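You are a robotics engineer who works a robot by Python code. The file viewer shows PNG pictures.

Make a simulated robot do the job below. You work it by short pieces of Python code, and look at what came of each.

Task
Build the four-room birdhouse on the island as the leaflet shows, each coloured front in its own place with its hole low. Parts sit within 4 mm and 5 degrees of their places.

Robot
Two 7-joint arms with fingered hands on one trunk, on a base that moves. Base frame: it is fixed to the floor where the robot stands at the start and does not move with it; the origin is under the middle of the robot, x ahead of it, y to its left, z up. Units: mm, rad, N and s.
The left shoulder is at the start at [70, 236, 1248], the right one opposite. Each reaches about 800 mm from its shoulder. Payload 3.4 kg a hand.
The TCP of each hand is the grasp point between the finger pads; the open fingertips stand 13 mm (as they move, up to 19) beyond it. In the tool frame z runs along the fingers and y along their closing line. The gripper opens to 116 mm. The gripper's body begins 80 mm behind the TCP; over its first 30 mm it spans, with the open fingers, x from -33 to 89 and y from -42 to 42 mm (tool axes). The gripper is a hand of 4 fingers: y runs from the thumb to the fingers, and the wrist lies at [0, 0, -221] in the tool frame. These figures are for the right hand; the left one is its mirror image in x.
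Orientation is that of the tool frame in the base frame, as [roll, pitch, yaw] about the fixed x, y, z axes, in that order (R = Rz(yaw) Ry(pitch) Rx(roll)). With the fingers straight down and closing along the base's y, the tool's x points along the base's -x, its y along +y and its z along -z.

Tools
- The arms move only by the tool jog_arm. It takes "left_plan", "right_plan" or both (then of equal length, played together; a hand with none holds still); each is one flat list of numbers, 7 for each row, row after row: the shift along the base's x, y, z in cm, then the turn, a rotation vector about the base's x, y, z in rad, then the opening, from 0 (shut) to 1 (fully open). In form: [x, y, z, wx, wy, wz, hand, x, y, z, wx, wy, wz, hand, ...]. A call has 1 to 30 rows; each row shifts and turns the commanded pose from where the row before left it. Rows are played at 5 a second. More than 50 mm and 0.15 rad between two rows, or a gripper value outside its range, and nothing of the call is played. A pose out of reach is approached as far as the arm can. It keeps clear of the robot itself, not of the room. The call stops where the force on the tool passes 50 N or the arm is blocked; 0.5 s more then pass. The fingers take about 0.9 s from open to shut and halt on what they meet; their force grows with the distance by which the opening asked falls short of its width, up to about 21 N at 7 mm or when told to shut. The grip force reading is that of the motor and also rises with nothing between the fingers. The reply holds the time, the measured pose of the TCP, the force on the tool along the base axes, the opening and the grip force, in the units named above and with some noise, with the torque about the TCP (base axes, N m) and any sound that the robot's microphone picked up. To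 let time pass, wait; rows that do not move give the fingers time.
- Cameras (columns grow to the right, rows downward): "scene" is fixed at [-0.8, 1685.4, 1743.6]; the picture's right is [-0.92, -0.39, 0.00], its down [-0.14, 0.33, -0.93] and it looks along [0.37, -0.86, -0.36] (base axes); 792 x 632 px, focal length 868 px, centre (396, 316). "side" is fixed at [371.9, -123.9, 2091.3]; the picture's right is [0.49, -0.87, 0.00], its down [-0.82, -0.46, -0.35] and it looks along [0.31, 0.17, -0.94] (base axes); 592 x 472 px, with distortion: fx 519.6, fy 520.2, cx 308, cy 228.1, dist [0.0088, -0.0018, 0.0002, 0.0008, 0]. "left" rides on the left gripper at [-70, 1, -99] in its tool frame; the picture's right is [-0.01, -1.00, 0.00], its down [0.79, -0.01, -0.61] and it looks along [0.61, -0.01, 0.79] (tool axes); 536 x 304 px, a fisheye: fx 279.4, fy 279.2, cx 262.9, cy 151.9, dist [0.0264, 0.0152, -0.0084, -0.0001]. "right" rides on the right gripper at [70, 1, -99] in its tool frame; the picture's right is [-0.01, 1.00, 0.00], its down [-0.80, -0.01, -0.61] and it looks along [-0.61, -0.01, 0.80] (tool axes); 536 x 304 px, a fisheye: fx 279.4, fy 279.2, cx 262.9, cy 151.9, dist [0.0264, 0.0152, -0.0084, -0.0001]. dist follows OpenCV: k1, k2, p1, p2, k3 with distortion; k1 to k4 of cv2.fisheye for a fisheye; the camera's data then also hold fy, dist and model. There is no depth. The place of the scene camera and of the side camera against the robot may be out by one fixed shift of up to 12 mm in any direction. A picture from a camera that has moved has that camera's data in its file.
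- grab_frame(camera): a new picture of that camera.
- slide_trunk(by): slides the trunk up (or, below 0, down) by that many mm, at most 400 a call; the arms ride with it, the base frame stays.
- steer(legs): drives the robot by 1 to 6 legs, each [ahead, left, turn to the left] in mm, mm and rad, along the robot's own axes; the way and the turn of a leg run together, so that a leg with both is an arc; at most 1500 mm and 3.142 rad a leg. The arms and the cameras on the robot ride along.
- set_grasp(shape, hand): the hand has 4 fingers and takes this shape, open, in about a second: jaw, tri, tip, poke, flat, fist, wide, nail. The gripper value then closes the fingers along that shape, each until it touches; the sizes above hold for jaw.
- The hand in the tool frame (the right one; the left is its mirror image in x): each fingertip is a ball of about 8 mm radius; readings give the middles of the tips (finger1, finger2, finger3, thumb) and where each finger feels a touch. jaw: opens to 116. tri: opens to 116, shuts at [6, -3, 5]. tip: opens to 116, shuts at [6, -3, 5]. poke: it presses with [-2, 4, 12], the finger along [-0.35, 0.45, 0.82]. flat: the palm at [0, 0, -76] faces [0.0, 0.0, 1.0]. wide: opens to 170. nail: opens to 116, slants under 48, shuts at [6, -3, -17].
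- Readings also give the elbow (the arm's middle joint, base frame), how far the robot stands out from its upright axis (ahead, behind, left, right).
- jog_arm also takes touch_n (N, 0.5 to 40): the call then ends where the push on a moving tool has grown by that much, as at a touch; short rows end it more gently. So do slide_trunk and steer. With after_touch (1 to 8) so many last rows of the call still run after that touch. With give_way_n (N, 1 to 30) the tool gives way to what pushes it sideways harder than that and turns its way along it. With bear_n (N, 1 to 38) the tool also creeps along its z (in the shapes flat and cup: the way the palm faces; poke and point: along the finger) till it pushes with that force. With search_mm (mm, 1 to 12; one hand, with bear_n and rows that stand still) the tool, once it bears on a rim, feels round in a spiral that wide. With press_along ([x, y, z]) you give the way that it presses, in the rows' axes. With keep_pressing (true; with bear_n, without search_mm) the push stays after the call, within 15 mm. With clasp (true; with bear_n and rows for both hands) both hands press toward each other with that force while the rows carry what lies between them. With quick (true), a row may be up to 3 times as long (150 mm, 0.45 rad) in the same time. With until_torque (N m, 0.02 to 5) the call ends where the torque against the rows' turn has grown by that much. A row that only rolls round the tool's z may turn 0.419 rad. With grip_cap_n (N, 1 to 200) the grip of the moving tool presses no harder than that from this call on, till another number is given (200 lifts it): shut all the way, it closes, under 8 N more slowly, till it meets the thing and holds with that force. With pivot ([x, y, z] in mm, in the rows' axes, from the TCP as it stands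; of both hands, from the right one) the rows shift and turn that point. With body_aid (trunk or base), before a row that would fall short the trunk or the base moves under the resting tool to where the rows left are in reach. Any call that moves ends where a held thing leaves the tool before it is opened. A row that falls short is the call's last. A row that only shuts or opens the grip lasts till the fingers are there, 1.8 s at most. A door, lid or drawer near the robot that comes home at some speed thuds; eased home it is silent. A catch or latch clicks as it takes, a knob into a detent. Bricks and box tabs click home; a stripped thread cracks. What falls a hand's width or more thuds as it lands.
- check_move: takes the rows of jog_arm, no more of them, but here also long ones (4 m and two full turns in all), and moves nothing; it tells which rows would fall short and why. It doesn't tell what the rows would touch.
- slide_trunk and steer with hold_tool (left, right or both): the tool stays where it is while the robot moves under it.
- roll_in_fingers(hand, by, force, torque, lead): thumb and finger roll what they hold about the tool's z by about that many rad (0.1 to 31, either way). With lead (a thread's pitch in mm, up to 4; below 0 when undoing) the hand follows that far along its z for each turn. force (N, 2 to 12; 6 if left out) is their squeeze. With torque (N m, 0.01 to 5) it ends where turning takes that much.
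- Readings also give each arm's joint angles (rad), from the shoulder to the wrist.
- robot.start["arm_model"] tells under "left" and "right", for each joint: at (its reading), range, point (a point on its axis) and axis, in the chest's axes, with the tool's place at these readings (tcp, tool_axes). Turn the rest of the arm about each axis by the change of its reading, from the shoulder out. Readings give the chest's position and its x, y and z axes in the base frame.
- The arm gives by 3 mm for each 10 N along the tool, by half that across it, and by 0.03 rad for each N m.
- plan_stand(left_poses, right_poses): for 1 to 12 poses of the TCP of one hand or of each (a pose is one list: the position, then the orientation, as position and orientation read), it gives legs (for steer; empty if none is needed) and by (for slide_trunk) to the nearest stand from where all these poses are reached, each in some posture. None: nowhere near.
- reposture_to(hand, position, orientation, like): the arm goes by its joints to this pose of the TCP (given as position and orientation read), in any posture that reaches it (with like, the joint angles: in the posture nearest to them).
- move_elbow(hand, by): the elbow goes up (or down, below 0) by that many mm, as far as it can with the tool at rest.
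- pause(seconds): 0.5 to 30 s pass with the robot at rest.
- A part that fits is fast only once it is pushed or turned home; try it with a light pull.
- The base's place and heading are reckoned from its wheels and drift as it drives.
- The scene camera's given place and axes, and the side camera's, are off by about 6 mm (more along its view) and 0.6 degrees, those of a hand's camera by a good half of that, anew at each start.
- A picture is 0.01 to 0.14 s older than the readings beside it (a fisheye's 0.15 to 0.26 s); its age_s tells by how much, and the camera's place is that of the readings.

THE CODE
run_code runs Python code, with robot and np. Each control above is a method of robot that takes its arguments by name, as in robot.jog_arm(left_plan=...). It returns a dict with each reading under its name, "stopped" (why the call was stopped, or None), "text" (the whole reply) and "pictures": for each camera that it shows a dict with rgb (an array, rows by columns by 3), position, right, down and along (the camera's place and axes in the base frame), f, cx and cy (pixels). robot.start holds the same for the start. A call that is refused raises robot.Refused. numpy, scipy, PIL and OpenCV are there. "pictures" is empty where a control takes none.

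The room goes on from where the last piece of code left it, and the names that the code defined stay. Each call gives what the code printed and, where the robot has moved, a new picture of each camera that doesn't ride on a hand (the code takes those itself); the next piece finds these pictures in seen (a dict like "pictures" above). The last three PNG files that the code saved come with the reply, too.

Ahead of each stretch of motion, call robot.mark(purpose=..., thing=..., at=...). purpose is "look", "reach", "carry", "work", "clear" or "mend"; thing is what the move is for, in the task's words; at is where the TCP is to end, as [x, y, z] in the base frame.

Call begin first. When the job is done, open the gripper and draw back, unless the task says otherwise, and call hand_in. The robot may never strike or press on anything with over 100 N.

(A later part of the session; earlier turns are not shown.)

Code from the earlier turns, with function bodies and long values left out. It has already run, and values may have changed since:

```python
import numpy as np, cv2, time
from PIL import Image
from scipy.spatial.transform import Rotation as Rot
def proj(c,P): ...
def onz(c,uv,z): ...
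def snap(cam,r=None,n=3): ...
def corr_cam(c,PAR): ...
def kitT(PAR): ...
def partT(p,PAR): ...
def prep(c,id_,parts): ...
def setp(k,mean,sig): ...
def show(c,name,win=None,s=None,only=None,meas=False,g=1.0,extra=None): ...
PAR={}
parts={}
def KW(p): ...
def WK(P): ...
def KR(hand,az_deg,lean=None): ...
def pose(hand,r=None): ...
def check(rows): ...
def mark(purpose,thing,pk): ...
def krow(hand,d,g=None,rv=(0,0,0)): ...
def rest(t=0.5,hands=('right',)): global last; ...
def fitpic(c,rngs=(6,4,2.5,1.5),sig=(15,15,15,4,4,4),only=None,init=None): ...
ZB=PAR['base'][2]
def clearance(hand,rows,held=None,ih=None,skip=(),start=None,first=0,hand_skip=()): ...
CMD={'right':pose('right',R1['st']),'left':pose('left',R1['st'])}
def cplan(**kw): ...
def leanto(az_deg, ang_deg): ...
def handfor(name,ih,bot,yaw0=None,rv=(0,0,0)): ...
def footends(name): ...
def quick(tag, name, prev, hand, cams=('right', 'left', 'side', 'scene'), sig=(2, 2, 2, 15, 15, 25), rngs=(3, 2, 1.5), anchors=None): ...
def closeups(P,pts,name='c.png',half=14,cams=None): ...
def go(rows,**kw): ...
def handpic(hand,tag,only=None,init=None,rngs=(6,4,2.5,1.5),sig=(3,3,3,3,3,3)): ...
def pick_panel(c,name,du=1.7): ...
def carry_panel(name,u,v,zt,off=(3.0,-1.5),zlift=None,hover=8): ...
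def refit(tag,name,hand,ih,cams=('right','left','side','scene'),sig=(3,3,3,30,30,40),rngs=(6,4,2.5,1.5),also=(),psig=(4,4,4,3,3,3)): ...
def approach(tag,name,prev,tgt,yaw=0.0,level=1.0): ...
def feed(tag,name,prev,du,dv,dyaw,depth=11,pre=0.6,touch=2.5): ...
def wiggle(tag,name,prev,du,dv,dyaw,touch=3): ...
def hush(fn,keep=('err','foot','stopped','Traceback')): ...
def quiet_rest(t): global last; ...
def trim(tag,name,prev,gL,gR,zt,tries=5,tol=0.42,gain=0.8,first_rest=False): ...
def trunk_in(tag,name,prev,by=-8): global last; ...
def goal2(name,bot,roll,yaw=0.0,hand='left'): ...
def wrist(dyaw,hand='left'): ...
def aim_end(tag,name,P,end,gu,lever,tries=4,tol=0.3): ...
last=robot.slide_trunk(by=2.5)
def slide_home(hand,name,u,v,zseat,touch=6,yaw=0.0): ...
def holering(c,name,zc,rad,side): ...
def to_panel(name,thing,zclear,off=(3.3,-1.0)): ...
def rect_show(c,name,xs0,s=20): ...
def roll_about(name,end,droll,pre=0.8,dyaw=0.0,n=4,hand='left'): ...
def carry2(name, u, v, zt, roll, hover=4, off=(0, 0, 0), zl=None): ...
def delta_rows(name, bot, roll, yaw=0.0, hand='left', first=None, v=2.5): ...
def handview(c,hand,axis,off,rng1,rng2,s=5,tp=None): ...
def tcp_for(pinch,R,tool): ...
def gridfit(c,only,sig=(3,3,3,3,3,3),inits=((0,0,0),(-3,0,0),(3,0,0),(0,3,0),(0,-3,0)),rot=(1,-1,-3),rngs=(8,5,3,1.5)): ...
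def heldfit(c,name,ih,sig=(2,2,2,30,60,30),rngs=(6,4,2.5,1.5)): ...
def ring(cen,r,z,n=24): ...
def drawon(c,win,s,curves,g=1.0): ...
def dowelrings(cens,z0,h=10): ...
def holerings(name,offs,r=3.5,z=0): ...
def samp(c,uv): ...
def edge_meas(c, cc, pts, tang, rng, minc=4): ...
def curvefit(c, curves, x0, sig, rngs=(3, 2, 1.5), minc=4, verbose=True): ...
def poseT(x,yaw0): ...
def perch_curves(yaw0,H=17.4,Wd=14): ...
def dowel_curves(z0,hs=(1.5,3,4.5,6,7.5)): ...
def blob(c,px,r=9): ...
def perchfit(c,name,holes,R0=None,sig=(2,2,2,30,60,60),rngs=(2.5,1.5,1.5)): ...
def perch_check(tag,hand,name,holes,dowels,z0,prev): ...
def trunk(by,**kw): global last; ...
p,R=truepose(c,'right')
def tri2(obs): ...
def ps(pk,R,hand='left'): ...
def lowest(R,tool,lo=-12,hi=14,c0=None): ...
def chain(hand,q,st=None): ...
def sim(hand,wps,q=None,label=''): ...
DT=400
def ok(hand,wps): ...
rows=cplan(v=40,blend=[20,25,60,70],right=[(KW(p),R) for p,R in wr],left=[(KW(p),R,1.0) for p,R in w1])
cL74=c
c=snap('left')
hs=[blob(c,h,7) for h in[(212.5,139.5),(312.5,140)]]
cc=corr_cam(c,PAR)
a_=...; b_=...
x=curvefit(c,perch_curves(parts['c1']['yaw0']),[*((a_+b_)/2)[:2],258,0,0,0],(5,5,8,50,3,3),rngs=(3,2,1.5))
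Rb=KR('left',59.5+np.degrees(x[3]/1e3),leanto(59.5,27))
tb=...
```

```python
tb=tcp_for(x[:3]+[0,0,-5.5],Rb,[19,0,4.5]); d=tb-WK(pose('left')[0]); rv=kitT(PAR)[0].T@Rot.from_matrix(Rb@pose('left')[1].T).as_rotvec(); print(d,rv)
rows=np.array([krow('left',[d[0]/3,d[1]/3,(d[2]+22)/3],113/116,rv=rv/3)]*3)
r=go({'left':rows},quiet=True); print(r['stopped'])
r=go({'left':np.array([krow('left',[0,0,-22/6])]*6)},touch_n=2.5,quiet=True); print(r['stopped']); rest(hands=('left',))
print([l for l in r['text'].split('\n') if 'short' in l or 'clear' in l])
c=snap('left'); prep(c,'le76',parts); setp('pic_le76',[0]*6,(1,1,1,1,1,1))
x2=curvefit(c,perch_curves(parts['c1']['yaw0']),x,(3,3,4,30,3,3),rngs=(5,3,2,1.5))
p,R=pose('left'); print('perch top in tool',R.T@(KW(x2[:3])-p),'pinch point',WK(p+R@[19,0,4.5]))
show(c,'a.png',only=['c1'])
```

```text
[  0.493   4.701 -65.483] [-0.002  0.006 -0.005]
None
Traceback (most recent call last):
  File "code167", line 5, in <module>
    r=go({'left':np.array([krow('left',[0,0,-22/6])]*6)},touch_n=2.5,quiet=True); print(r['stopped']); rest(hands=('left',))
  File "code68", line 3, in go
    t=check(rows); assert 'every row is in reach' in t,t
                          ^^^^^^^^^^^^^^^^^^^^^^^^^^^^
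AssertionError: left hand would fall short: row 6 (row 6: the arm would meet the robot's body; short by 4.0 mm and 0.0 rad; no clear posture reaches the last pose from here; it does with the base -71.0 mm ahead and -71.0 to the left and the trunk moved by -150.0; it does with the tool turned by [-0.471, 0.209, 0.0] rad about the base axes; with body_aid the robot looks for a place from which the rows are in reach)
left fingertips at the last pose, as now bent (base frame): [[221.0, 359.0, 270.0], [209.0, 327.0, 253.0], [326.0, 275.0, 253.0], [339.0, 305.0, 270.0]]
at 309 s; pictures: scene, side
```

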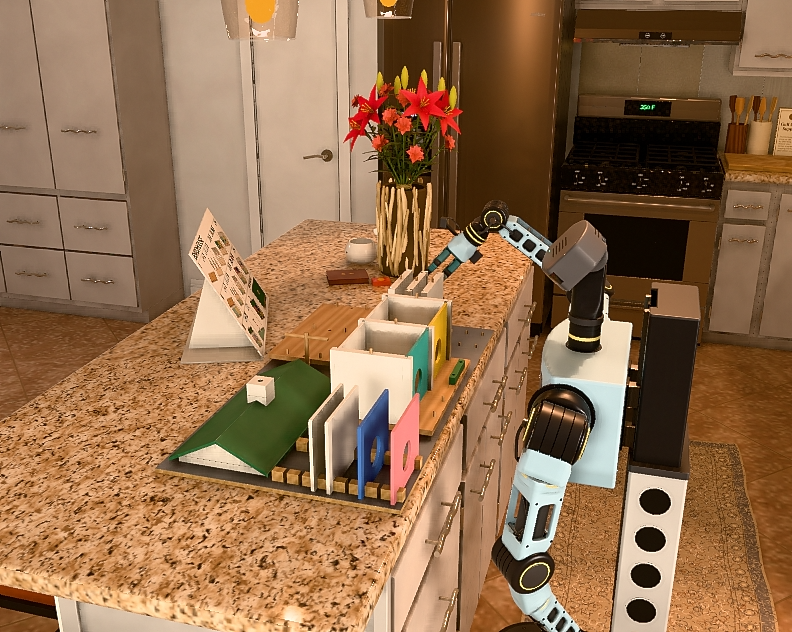

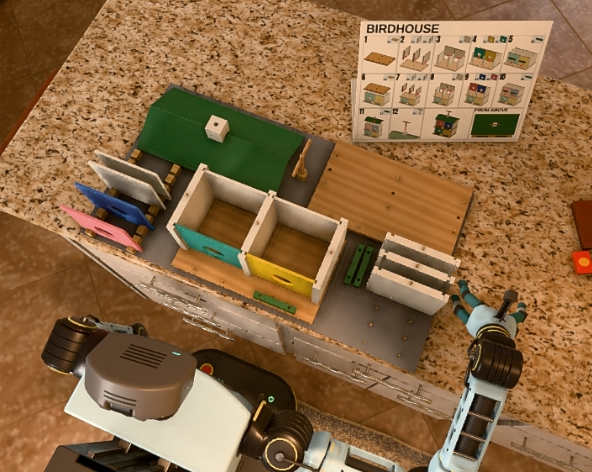

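```python
quiet_rest(0.5); c=snap('left'); prep(c,'le76',parts); setp('pic_le76',[0]*6,(1,1,1,1,1,1))
x2=curvefit(c,perch_curves(parts['c1']['yaw0']),x,(3,3,4,30,3,3),rngs=(5,3,2,1.5))
p,R=pose('left'); pin=WK(p+R@[19,0,4.5]); print('pinch point',pin,'cmd',WK(CMD['left'][0]+CMD['left'][1]@[19,0,4.5]))
d=x2[:3]-pin; print(d)
for dz in (-17,-17.5,-18,-18.5,-19,-20):
    print(dz,check({'left':np.array([krow('left',[d[0]/5,d[1]/5,dz/5])]*5)}).replace('\n',' ')[:130], check({'left':np.array([krow('left',[d[0]/5,d[1]/5,dz/5])]*5)})[-110:])
```

```text
fit [-353.78  205.22  261.24   -3.41   -1.06    1.09] sd [0.06 0.06 0.23 1.28 2.7  2.91] n 67 rms px 0.32
pinch point [-353.635  205.409  274.213] cmd [-353.644  208.912  274.088]
[ -0.142  -0.189 -12.978]
-17 every row is in reach left fingertips at the last pose, as now bent (base frame): [[221.0, 359.0, 275.0], [209.0, 327.0, 258.0], [ ent (base frame): [[221.0, 359.0, 275.0], [209.0, 327.0, 258.0], [326.0, 275.0, 258.0], [339.0, 305.0, 275.0]]
-17.5 every row is in reach left fingertips at the last pose, as now bent (base frame): [[221.0, 359.0, 275.0], [209.0, 327.0, 257.0], [ ent (base frame): [[221.0, 359.0, 275.0], [209.0, 327.0, 257.0], [326.0, 275.0, 257.0], [339.0, 305.0, 275.0]]
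-18 every row is in reach left fingertips at the last pose, as now bent (base frame): [[221.0, 359.0, 274.0], [209.0, 327.0, 257.0], [ ent (base frame): [[221.0, 359.0, 274.0], [209.0, 327.0, 257.0], [326.0, 275.0, 257.0], [339.0, 305.0, 274.0]]
-18.5 every row is in reach left fingertips at the last pose, as now bent (base frame): [[221.0, 359.0, 274.0], [209.0, 327.0, 256.0], [ ent (base frame): [[221.0, 359.0, 274.0], [209.0, 327.0, 256.0], [326.0, 275.0, 256.0], [339.0, 305.0, 274.0]]
-19 every row is in reach left fingertips at the last pose, as now bent (base frame): [[221.0, 359.0, 273.0], [209.0, 327.0, 256.0], [ ent (base frame): [[221.0, 359.0, 273.0], [209.0, 327.0, 256.0], [326.0, 275.0, 256.0], [339.0, 305.0, 273.0]]
-20 left hand would fall short: row 5 (row 5: the arm would meet the robot's body; short by 3.0 mm and 0.0 rad; no clear posture reach ent (base frame): [[221.0, 359.0, 272.0], [209.0, 327.0, 255.0], [326.0, 275.0, 255.0], [339.0, 305.0, 272.0]]
at 310 s; pictures: scene, side
```

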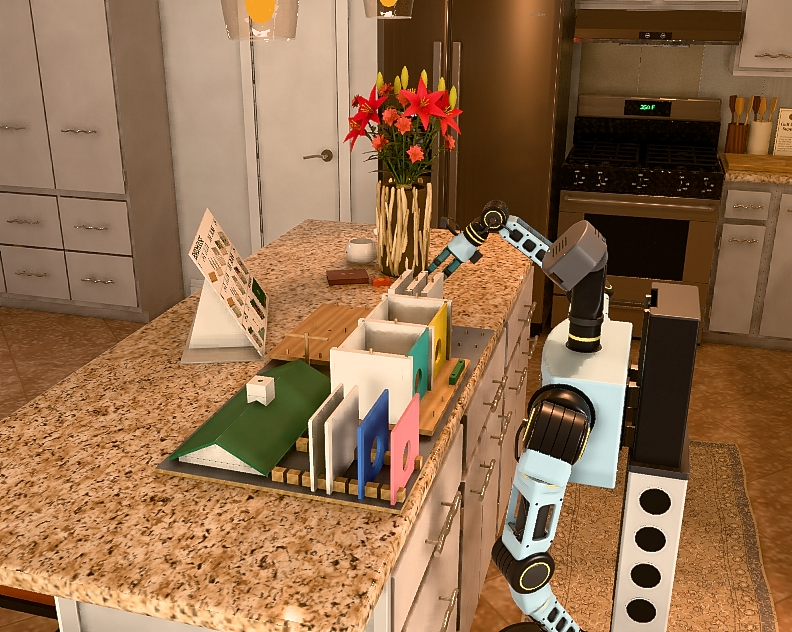

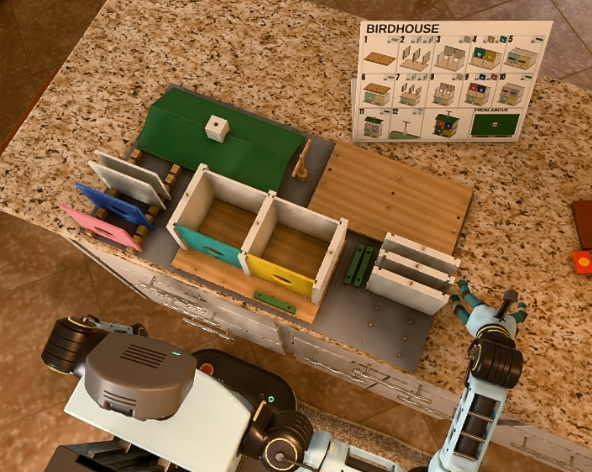

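```python
r=go({'left':np.array([krow('left',[0,-0.3,-17/4])]*4)},touch_n=2.5,quiet=True); print(r['stopped']); rest(hands=('left',))
c=snap('left'); prep(c,'le77',parts); setp('pic_le77',[0]*6,(1,1,1,1,1,1))
x2=curvefit(c,perch_curves(parts['c1']['yaw0']),x2,(3,3,4,30,3,3),rngs=(5,3,2,1.5))
p,R=pose('left'); pin=WK(p+R@[19,0,4.5]); d=x2[:3]-pin; ya=parts['c1']['yaw0']
print('pinch point',pin,'perch - pinch: along',d[0]*np.cos(ya)+d[1]*np.sin(ya),'across',-d[0]*np.sin(ya)+d[1]*np.cos(ya),'z',d[2])
setp('c1e',x2,(1,1,1,1,1,1)); c['parts']['c1']=parts['c1']; show(c,'a.png',only=['c1'])
```

```text
None
t 311.6 stopped None
left kit [-347.    217.55  271.  ] az 59.31 z-axis [0.2297, 0.3882, -0.8925] F [0.1 0.1 0.3] T [0.   0.   0.03] w 112.7 gf 0.2 q [0.157, -0.005, -2.443, 0.627, -2.845, 0.983, 1.669]
  | left_fingertips: [[-18.6, 64.4, 5.2], [19.3, 64.1, 5.3], [18.8, -64.4, 4.4], [-17.8, -64.7, 4.1]]
fit [-353.75  206.39  260.58   -1.64   -1.05    1.16] sd [0.06 0.06 0.19 1.25 2.51 2.84] n 63 rms px 0.29
pinch point [-354.622  204.719  258.413] perch - pinch: along -0.09907998722062461 across 1.8786277079917515 z 2.1682077459901734
at 312 s; pictures: scene, side, a.png
```

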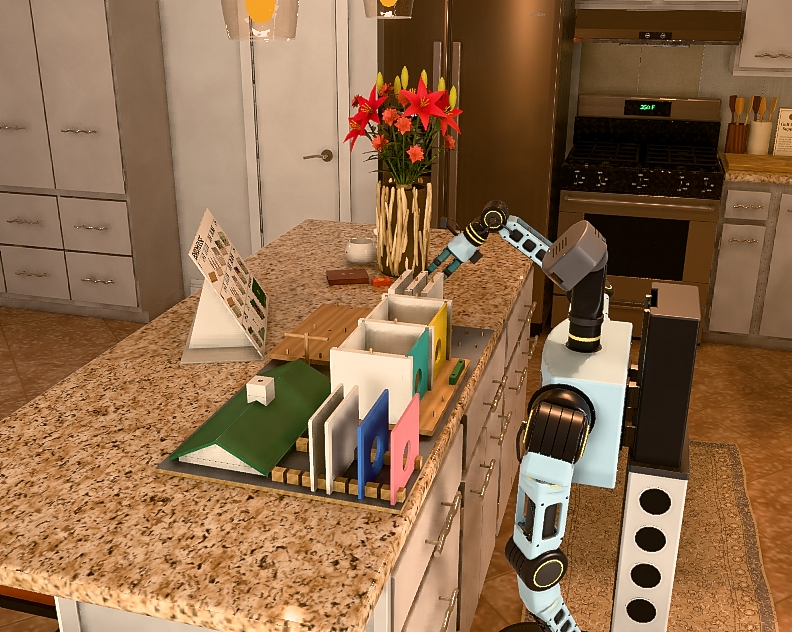

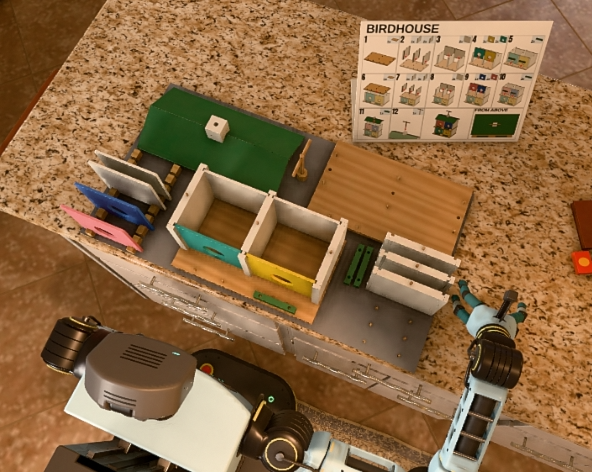

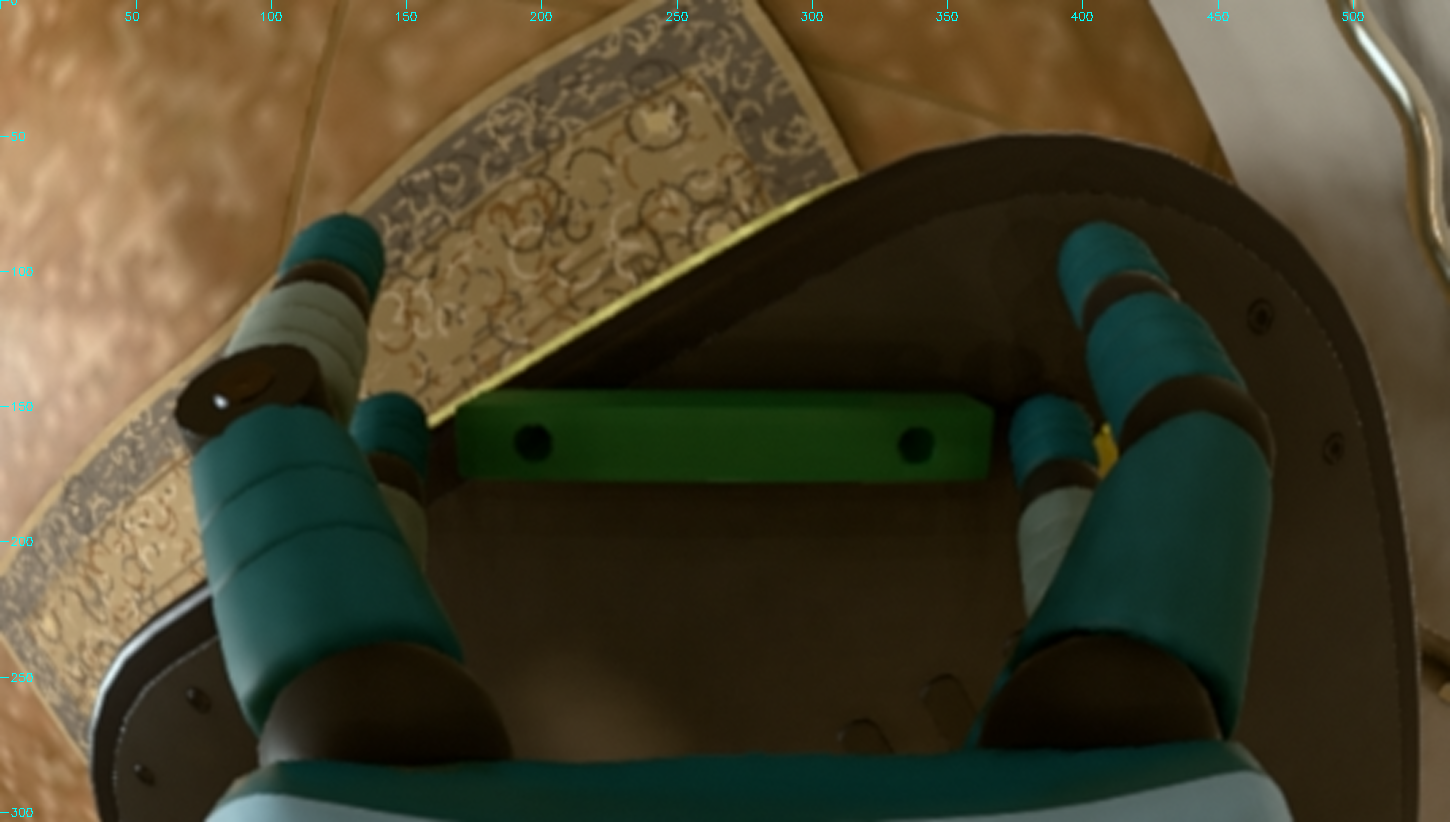

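```python
cc=corr_cam(c,PAR); p,R=pose('left'); cv=[]
for tp_ in last['left_fingertips']:
    cen_=p+R@np.array(tp_); v_=cen_-cc['position']; v_/=np.linalg.norm(v_); e1=np.cross(v_,[0,0,1.]); e1/=np.linalg.norm(e1); e2=np.cross(v_,e1)
    cv.append([cen_+8*(np.cos(a)*e1+np.sin(a)*e2) for a in np.linspace(0,6.283,25)])
R_,t_=partT(parts['c1'],PAR)
for s in(-50,50): cv.append([R_@[s,y,z]+t_ for y,z in((7,0),(7,-17.4),(-7,-17.4),(-7,0),(7,0))])
Image.fromarray(np.hstack([drawon(c,(100,70,200,200),7,cv,0.6),drawon(c,(340,70,440,200),7,cv,0.6)])).save('a.png')
```

```text
at 312 s; pictures: a.png
```

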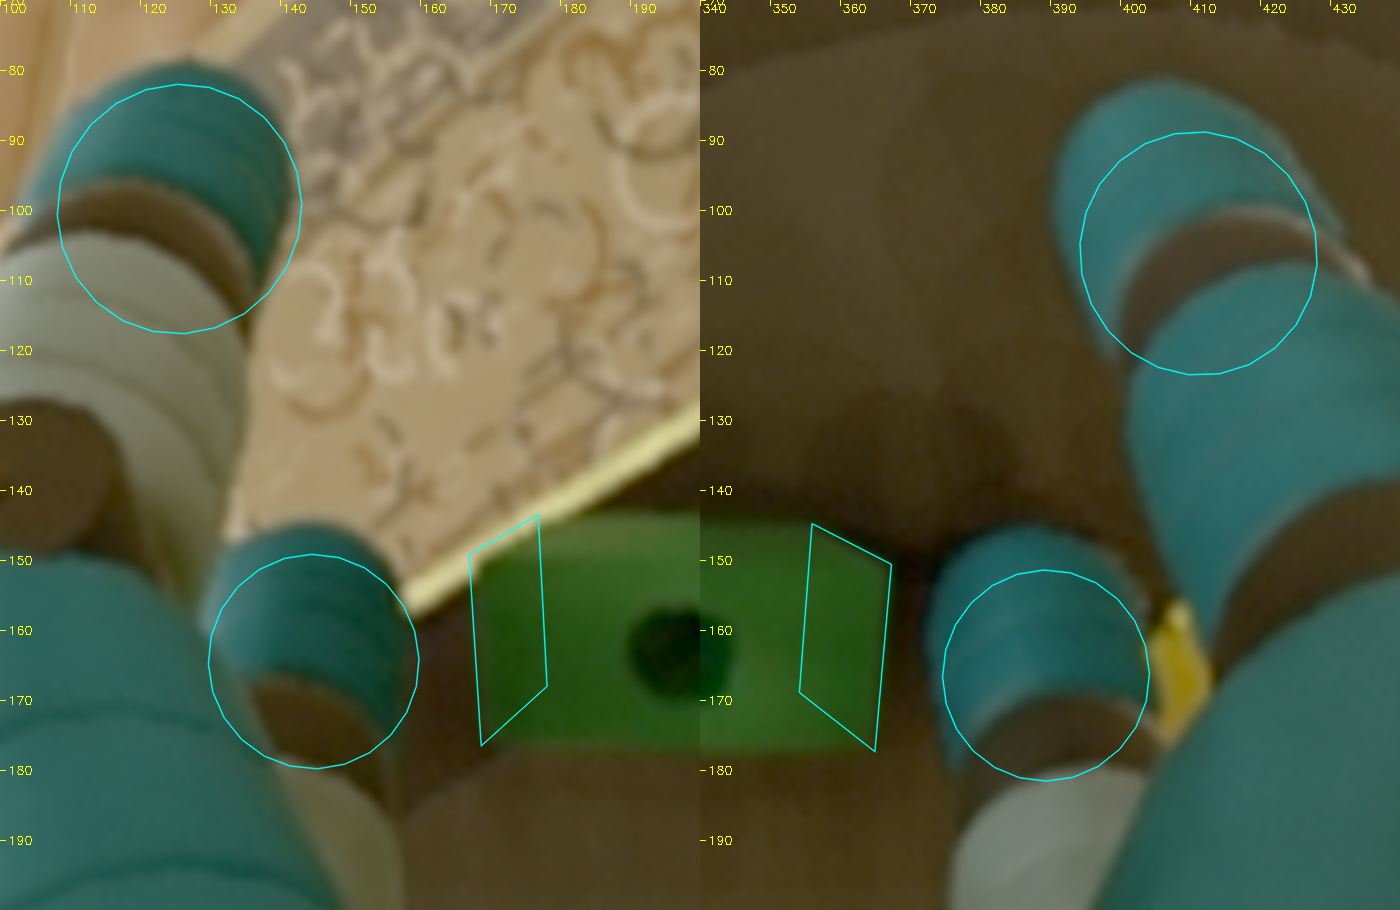

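```python
rows=np.array([krow('left',[0,0,-1.5],110/116),krow('left',[0,0,0],103/116),krow('left',[0,0,0],94/116),krow('left',[0,0,0],86/116)])
r=go({'left':rows},quiet=True); print(r['stopped']); rest(hands=('left',))
c=snap('left'); prep(c,'le78',parts); show(c,'a.png',only=[])
```

```text
None
t 314.6 stopped None
left kit [-347.25  217.99  269.8 ] az 59.31 z-axis [0.2297, 0.3882, -0.8925] F [ 0.2 -0.1 -0.1] T [-0.01  0.    0.  ] w 86.6 gf 0.0 q [0.15, -0.01, -2.443, 0.611, -2.843, 0.976, 1.665]
  | left_fingertips: [[-18.5, 50.6, 4.8], [19.3, 54.8, 4.4], [19.3, -55.4, 4.5], [-17.2, -50.8, 5.3]]
  | left_touch: [-, [18.7, 50.1, 1.2], [18.7, -49.9, 1.3], -]
at 315 s; pictures: scene, side, a.png
```

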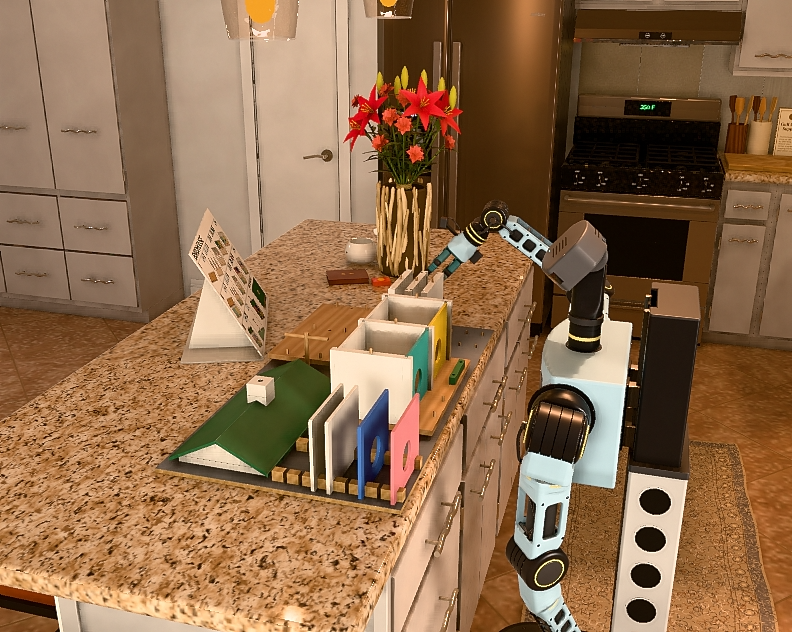

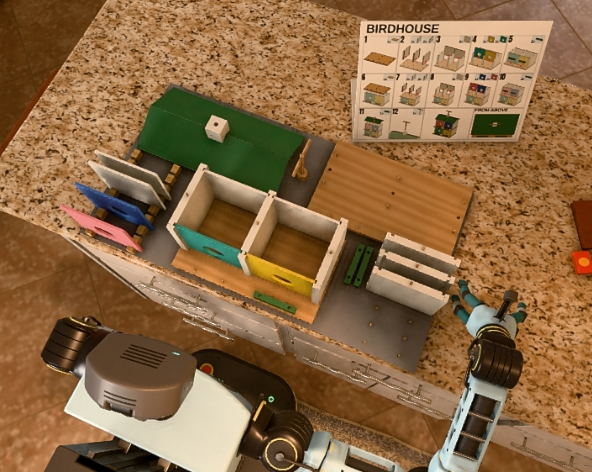

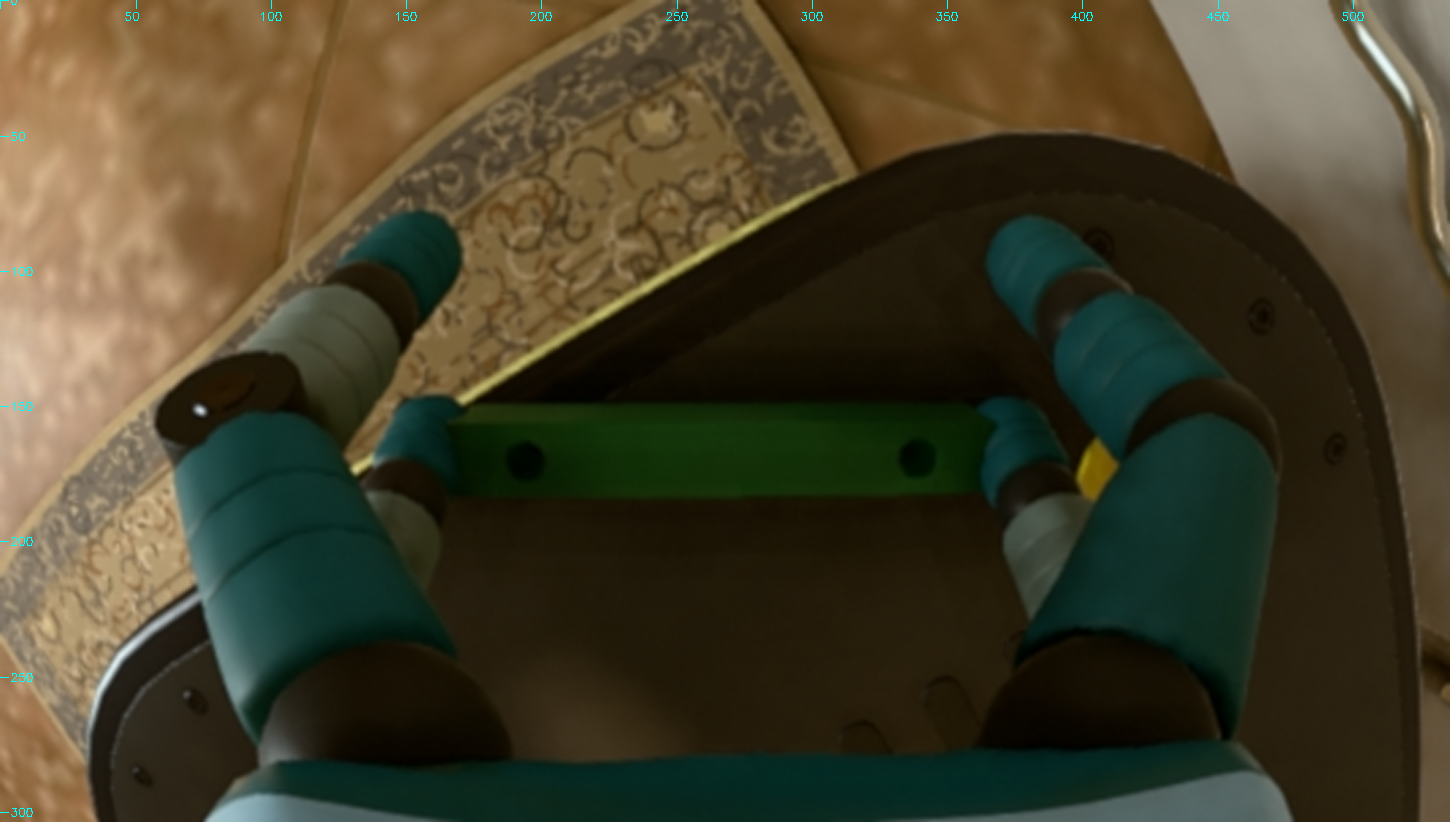

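```python
r=go({'left':np.array([krow('left',[0,0,z]) for z in (6,12,18,16,8)])},quiet=True); print(r['stopped']); rest(hands=('left',))
c=snap('left'); prep(c,'le79',parts); setp('pic_le79',[0]*6,(1,1,1,1,1,1))
p,R=pose('left'); Rw=kitT(PAR)[0]@Rot.from_euler('z',parts['c1']['yaw0']).as_matrix(); ih=(R.T@Rw,np.array([18,0,0.]))
ih,hb=perchfit(c,'c1',[(194,170.5),(339,169.5)]); show(c,'a.png',only=['c1'])
parts['c1']=dict(parts['c1'],yaw0=-np.pi/2)
pg,Rg=handfor('c1',ih,[-105,81.5,975],rv=(0,-0.055,0)); pk=WK(pg); pf,_=handfor('c1',ih,[-95,81.5,ZB+4],rv=(0,-0.055,0)); print(pk,(kitT(PAR)[0].T@Rg).round(2))
p0=WK(CMD['left'][0])+[0,0,400]; R0=CMD['left'][1]
for name,w2 in {'a':[([-255,175,850],KR('left',50,leanto(50,25))),([-185,125,1005],KR('left',25,leanto(25,22))),(pk+[-15,5,20],Rg),(pk,Rg)],
                'b':[([-230,150,850],KR('left',40,leanto(40,22))),([-170,110,1010],KR('left',15,leanto(15,22))),(pk+[-15,5,20],Rg),(pk,Rg)]}.items():
    ww=[(np.array(p)-[0,0,400],R) for p,R in w2+[(WK(pf),Rg)]]; q=sim('left',ww,label=name); print(ok('left',ww))
```

```text
None
t 316.8 stopped None
left kit [-346.33  218.99  329.3 ] az 59.31 z-axis [0.2297, 0.3882, -0.8925] F [-0.  -0.   0.1] T [-0.01 -0.01  0.  ] w 86.6 gf 0.1 q [0.374, 0.164, -2.449, 1.19, -2.876, 1.265, 1.742]
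  | left_fingertips: [[-18.5, 50.6, 4.8], [18.8, 53.7, 4.2], [19.0, -54.3, 3.5], [-17.2, -50.8, 5.3]]
  | left_touch: [-, [19.1, 49.6, 1.5], [19.2, -49.9, 1.6], -]
holes [[193.4, 170.8], [338.7, 169.1]] start [-354.7  203.2  323.6   13.     1.3    2.3]
fit [-354.36  203.12  323.03    3.94   11.2    10.55] sd [ 0.19  0.1   0.24  4.78  9.97 17.32] n 67 rms px 0.45
holes below [[-384.77, 220.96, 306.15], [-324.32, 185.68, 305.12]]
in hand [[0.0, -0.894, -0.447], [-1.0, 0.007, -0.014], [0.016, 0.447, -0.894]] [18.66 -1.19 -2.41]
[-88.547  82.651 999.485] [[-0.87  0.01  0.5 ]
 [-0.    1.   -0.02]
 [-0.5  -0.01 -0.87]]
a [-255, 175, 450] q [0.81, 0.27, -2.42, 1.82, -2.76, 1.51, 1.55] err 0.0 elbow [-164.0, 308.0, 819.0] wrist [-315.0, 103.0, 651.0]
a [-185, 125, 605] q [1.28, 0.32, -2.3, 2.34, -2.54, 1.6, 1.16] err 0.0 elbow [-94.0, 318.0, 925.0] wrist [-260.0, 90.0, 810.0]
a [-104.0, 88.0, 619.0] q [1.49, 0.28, -2.36, 2.28, -2.66, 1.39, 0.8] err 0.0 elbow [-77.0, 307.0, 979.0] wrist [-213.0, 91.0, 812.0]
a [-89.0, 83.0, 599.0] q [1.46, 0.26, -2.37, 2.18, -2.67, 1.33, 0.78] err 0.0 elbow [-77.0, 302.0, 970.0] wrist [-198.0, 86.0, 792.0]
a [-79.0, 83.0, 575.0] q [1.41, 0.24, -2.4, 2.09, -2.7, 1.27, 0.77] err 0.0 elbow [-79.0, 298.0, 958.0] wrist [-188.0, 86.0, 768.0]
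every row is in reach
b [-230, 150, 450] q [0.89, 0.23, -2.44, 1.82, -2.74, 1.41, 1.41] err 0.0 elbow [-147.0, 297.0, 833.0] wrist [-293.0, 97.0, 655.0]
b [-170, 110, 610] q [1.37, 0.28, -2.32, 2.34, -2.53, 1.51, 1.03] err 0.0 elbow [-84.0, 308.0, 947.0] wrist [-250.0, 89.0, 815.0]
b [-104.0, 88.0, 619.0] q [1.51, 0.26, -2.38, 2.28, -2.65, 1.38, 0.82] err 0.0 elbow [-75.0, 302.0, 983.0] wrist [-213.0, 91.0, 812.0]
b [-89.0, 83.0, 599.0] q [1.47, 0.24, -2.39, 2.18, -2.66, 1.32, 0.8] err 0.0 elbow [-76.0, 298.0, 974.0] wrist [-198.0, 86.0, 792.0]
b [-79.0, 83.0, 575.0] q [1.43, 0.23, -2.41, 2.09, -2.69, 1.26, 0.79] err 0.0 elbow [-78.0, 294.0, 961.0] wrist [-188.0, 86.0, 768.0]
every row is in reach
at 317 s; pictures: scene, side, a.png
```

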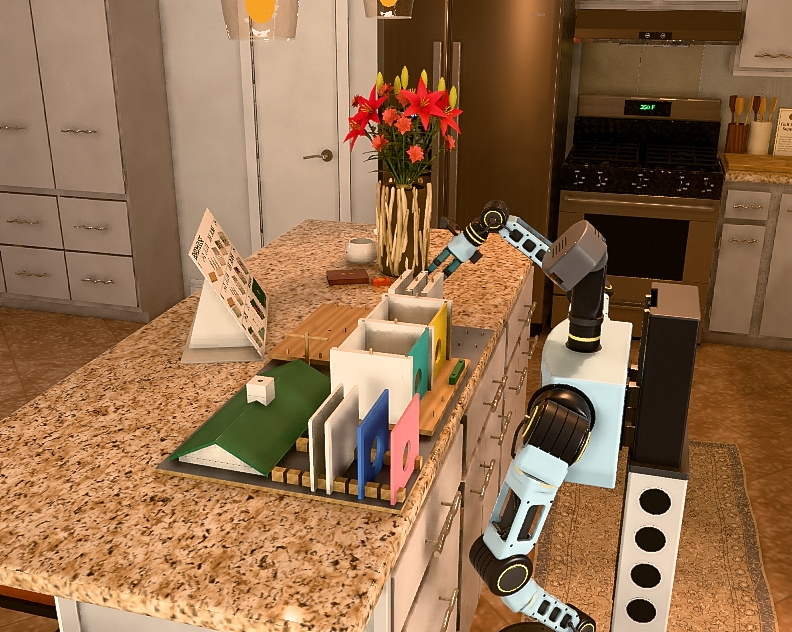

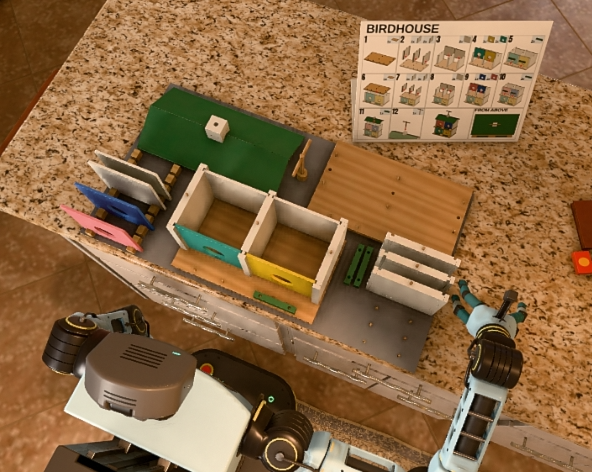

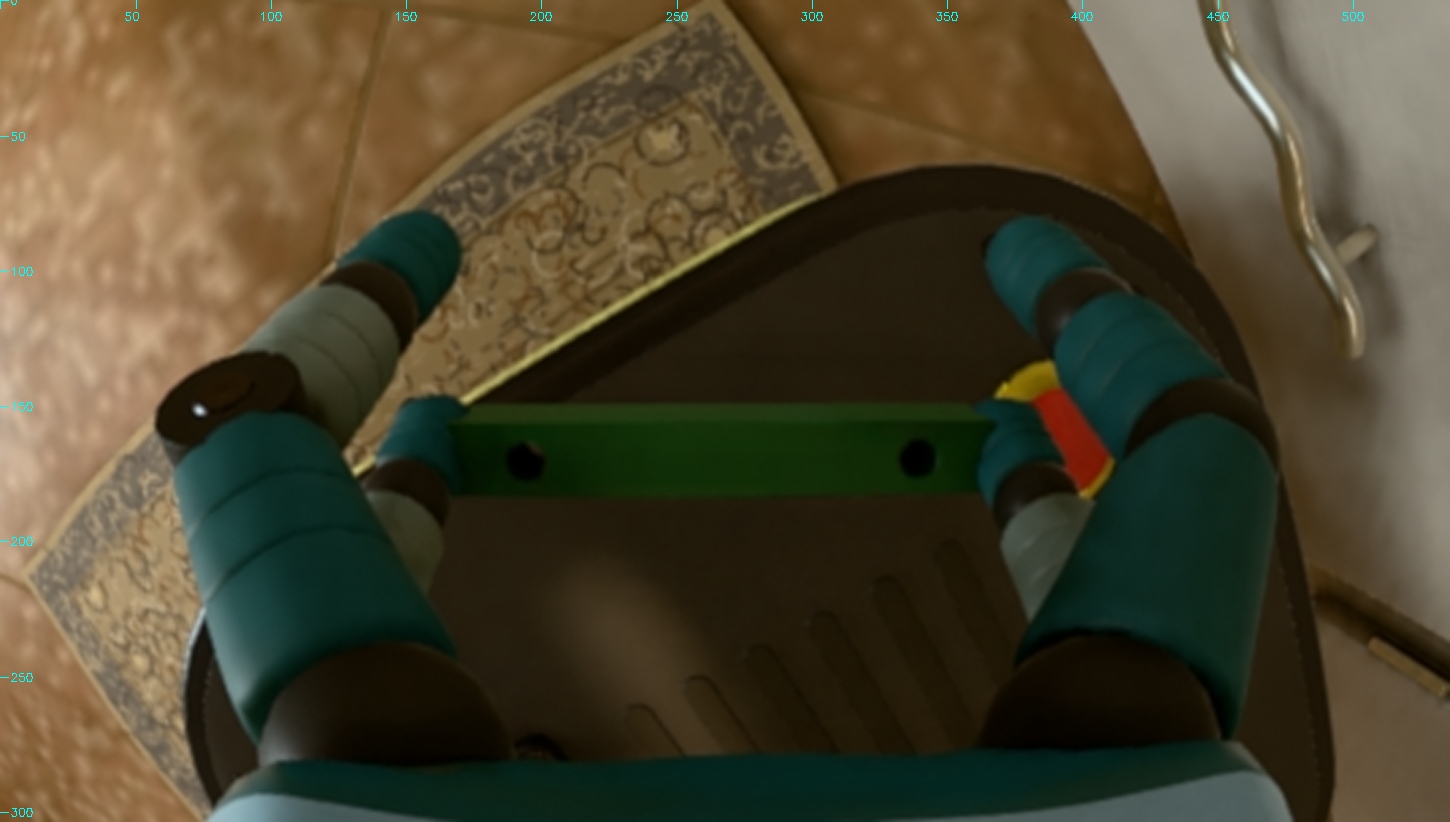

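```python
mark('mend','dropped green perch',WK(pf))
trunk(400)
w2=[([-255,175,850],KR('left',50,leanto(50,25))),([-185,125,1005],KR('left',25,leanto(25,22))),(pk+[-15,5,20],Rg),(pk,Rg)]
rows=cplan(v=36,w=0.12,blend=[50,40,15],left=[(KW(p),R) for p,R in w2])
print(len(rows['left']),clearance('left',rows['left'],'c1',ih))
r=go(rows); rest(hands=('left',))
c=snap('left'); prep(c,'le80',parts); gridfit(c,[n for n in parts if n!='c1'],rot=(0,0,-3))
o,hb=perchfit(c,'c1',[(194,170.5),(339,169.5)])
show(c,'a.png')
cv=dowelrings([(-95,46.5),(-95,116.5)],ZB,12); cc=corr_cam(c,PAR); uv=proj(cc,np.array([KW([-95,v,ZB+8]) for v in(116.5,46.5)])).astype(int)
Image.fromarray(np.hstack([drawon(c,(a_-15,b_-15,a_+15,b_+15),16,cv,0.7) for a_,b_ in uv])).save('b.png')
```

```text
trunk None [230.9, 106.2, 1418.0] 
16 [('hand-p6', 8.1, 15), ('hand-w4', 14.6, 15), ('hand-w5', 15.6, 15)]
t 326.6 stopped None
left kit [ -89.42   80.19 1000.1 ] az 0.01 z-axis [0.4925, -0.0175, -0.8702] F [-0.  -0.3  0. ] T [ 0.03  0.01 -0.01] w 86.6 gf 0.0 q [1.449, 0.255, -2.36, 2.192, -2.667, 1.344, 0.777]
  | left_fingertips: [[-18.5, 50.6, 4.8], [18.8, 53.7, 4.2], [19.0, -54.3, 3.5], [-17.2, -50.8, 5.3]]
  | left_touch: [-, [19.1, 50.0, 2.2], [18.9, -50.5, 2.0], -]
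  | left joints allow a turn about the tool's z of: [4.014, -2.618]
t 327.1 stopped None
left kit [ -89.41   80.29 1000.1 ] az 0.06 z-axis [0.4933, -0.017, -0.8697] F [0.1 0.4 0.2] T [-0.01  0.04  0.03] w 86.6 gf 0.1 q [1.449, 0.255, -2.36, 2.192, -2.667, 1.344, 0.777]
  | left_fingertips: [[-18.5, 50.6, 4.8], [18.8, 53.7, 4.2], [19.0, -54.3, 3.5], [-17.2, -50.8, 5.3]]
  | left_touch: [-, [19.0, 49.5, 2.1], [18.7, -49.9, 1.2], -]
res [('le80', 264, 0.34)]
le80 [ 1.16 -7.58 -4.32  0.28  1.72 -2.04] [0.65 1.71 0.4  0.25 0.1  0.44]
true [ -90.68   81.02 1002.31] az -0.01 [ 0.494 -0.008 -0.869] offset [-1.27  0.73  2.21]
holes [[193.9, 170.8], [339.3, 170.1]] start [-108.1   80.6  995.6    0.     6.3  -53.4]
fit [-107.92   80.49  994.54    0.62    7.82  -53.32] sd [ 0.06  0.2   0.24  4.19 19.37  3.96] n 59 rms px 0.50
holes below [[-107.02, 115.63, 977.44], [-106.96, 45.63, 976.9]]
in hand [[0.003, -0.894, -0.447], [-1.0, 0.004, -0.015], [0.016, 0.447, -0.894]] [18.83 -0.54 -1.77]
at 327 s; pictures: scene, side, a.png, b.png
```

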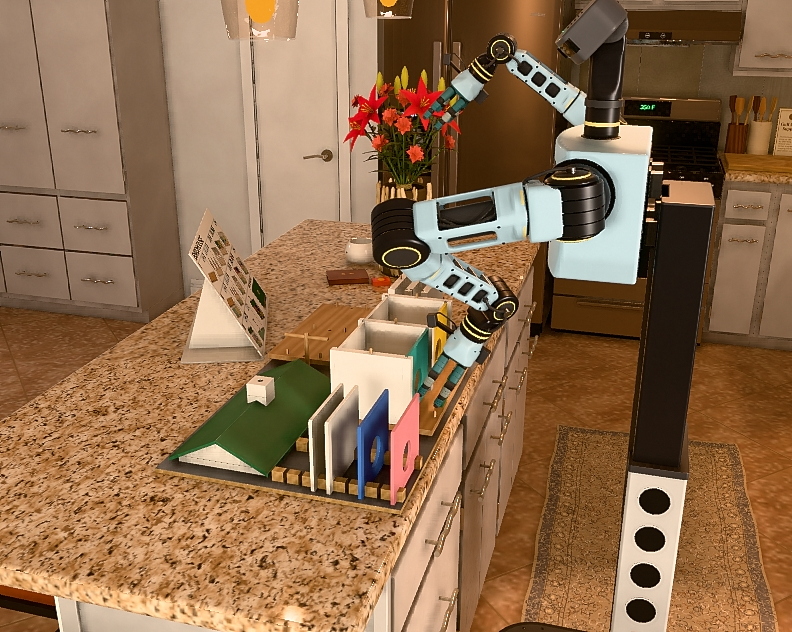

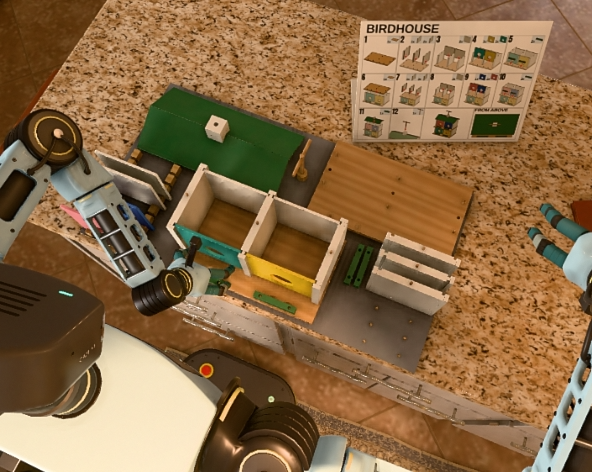

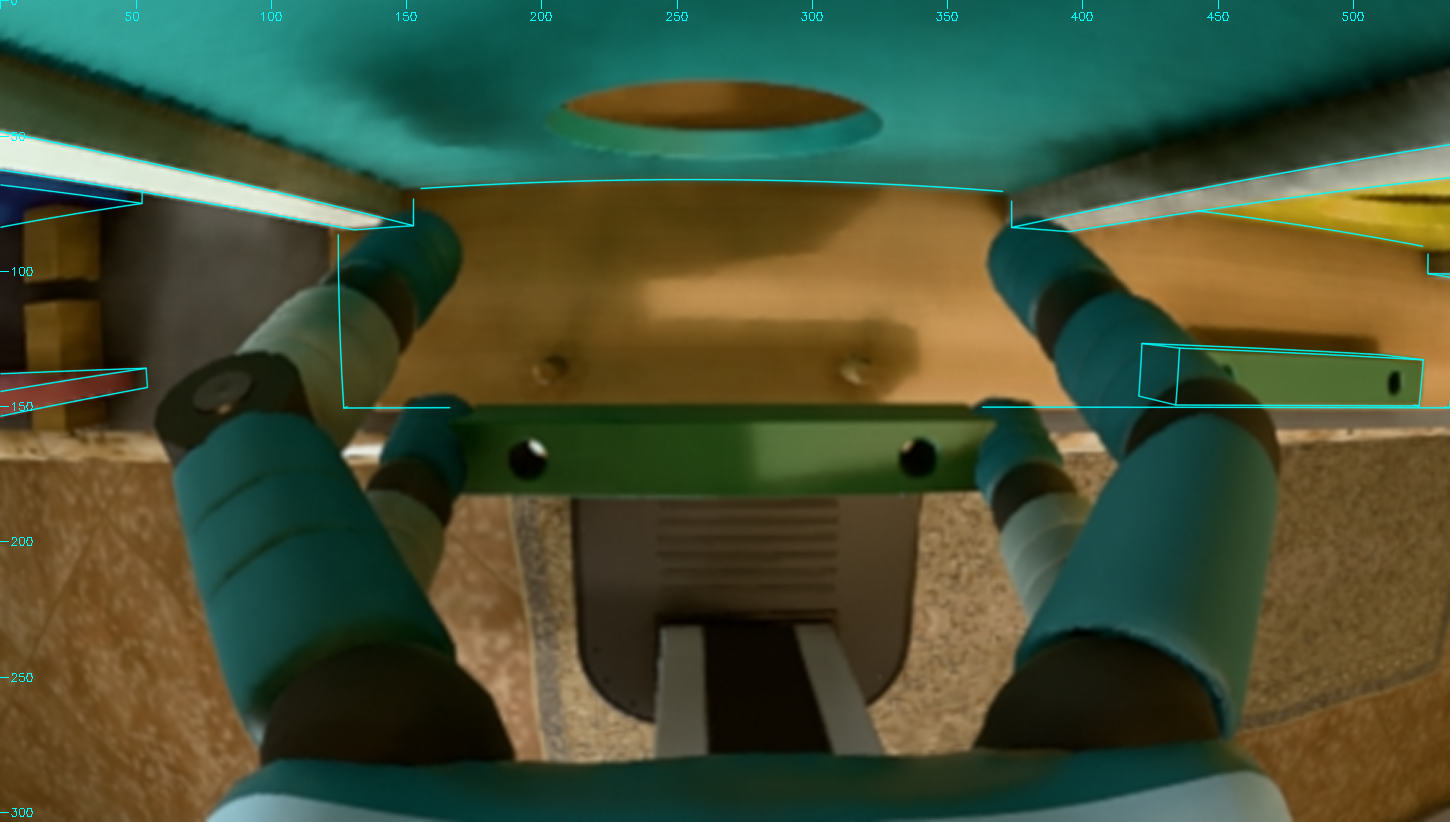

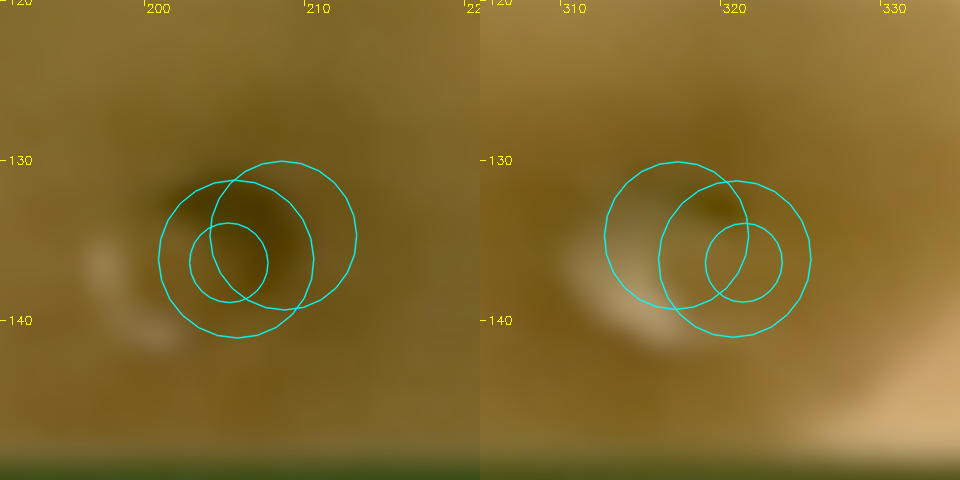

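```python
cc=corr_cam(c,PAR); dwp=np.array([WK(onz(cc,px,957.5)).ravel() for px in((201.7,137.0),(317.6,136.8))]); print(dwp.round(2),(dwp-hb).round(2))
hush(lambda:fitpic(c,rngs=(5,3,1.5),sig=(3,3,3,3,3,3),only=['base','c2','p7','p5'],init=np.array([1,-1,-4,0.3,1,-1.])),keep=('le80',))
o,hb=perchfit(c,'c1',[(194,170.5),(339,169.5)])
cc=corr_cam(c,PAR); dwp=np.array([WK(onz(cc,px,957.5)).ravel() for px in((201.7,137.0),(317.6,136.8))]); print(dwp.round(2),(dwp-hb).round(2))
show(c,'a.png')
```

```text
[[-95.47 118.97 957.5 ]
 [-95.39  48.61 957.5 ]] [[ 11.55   3.34 -19.94]
 [ 11.58   2.98 -19.4 ]]
res [('le80', 77, 0.31)]
le80 [  0.14   1.98  -7.88 -11.     2.7   -6.98] [2.49 2.83 0.53 0.63 0.43 0.74]
holes [[193.9, 170.8], [339.3, 170.1]] start [-108.5   90.7 1000.4    5.1   -2.6  -52.3]
fit [-108.33   90.57  999.42    5.7    -0.99  -52.17] sd [ 0.06  0.2   0.24  4.21 19.36  3.96] n 59 rms px 0.50
holes below [[-107.62, 125.56, 982.0], [-107.22, 55.56, 982.09]]
in hand [[0.003, -0.894, -0.447], [-1.0, 0.004, -0.015], [0.015, 0.447, -0.894]] [18.83 -0.54 -1.77]
[[-96.53 129.64 957.5 ]
 [-96.15  57.23 957.5 ]] [[ 11.09   4.08 -24.5 ]
 [ 11.07   1.67 -24.59]]
at 327 s; pictures: a.png
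```

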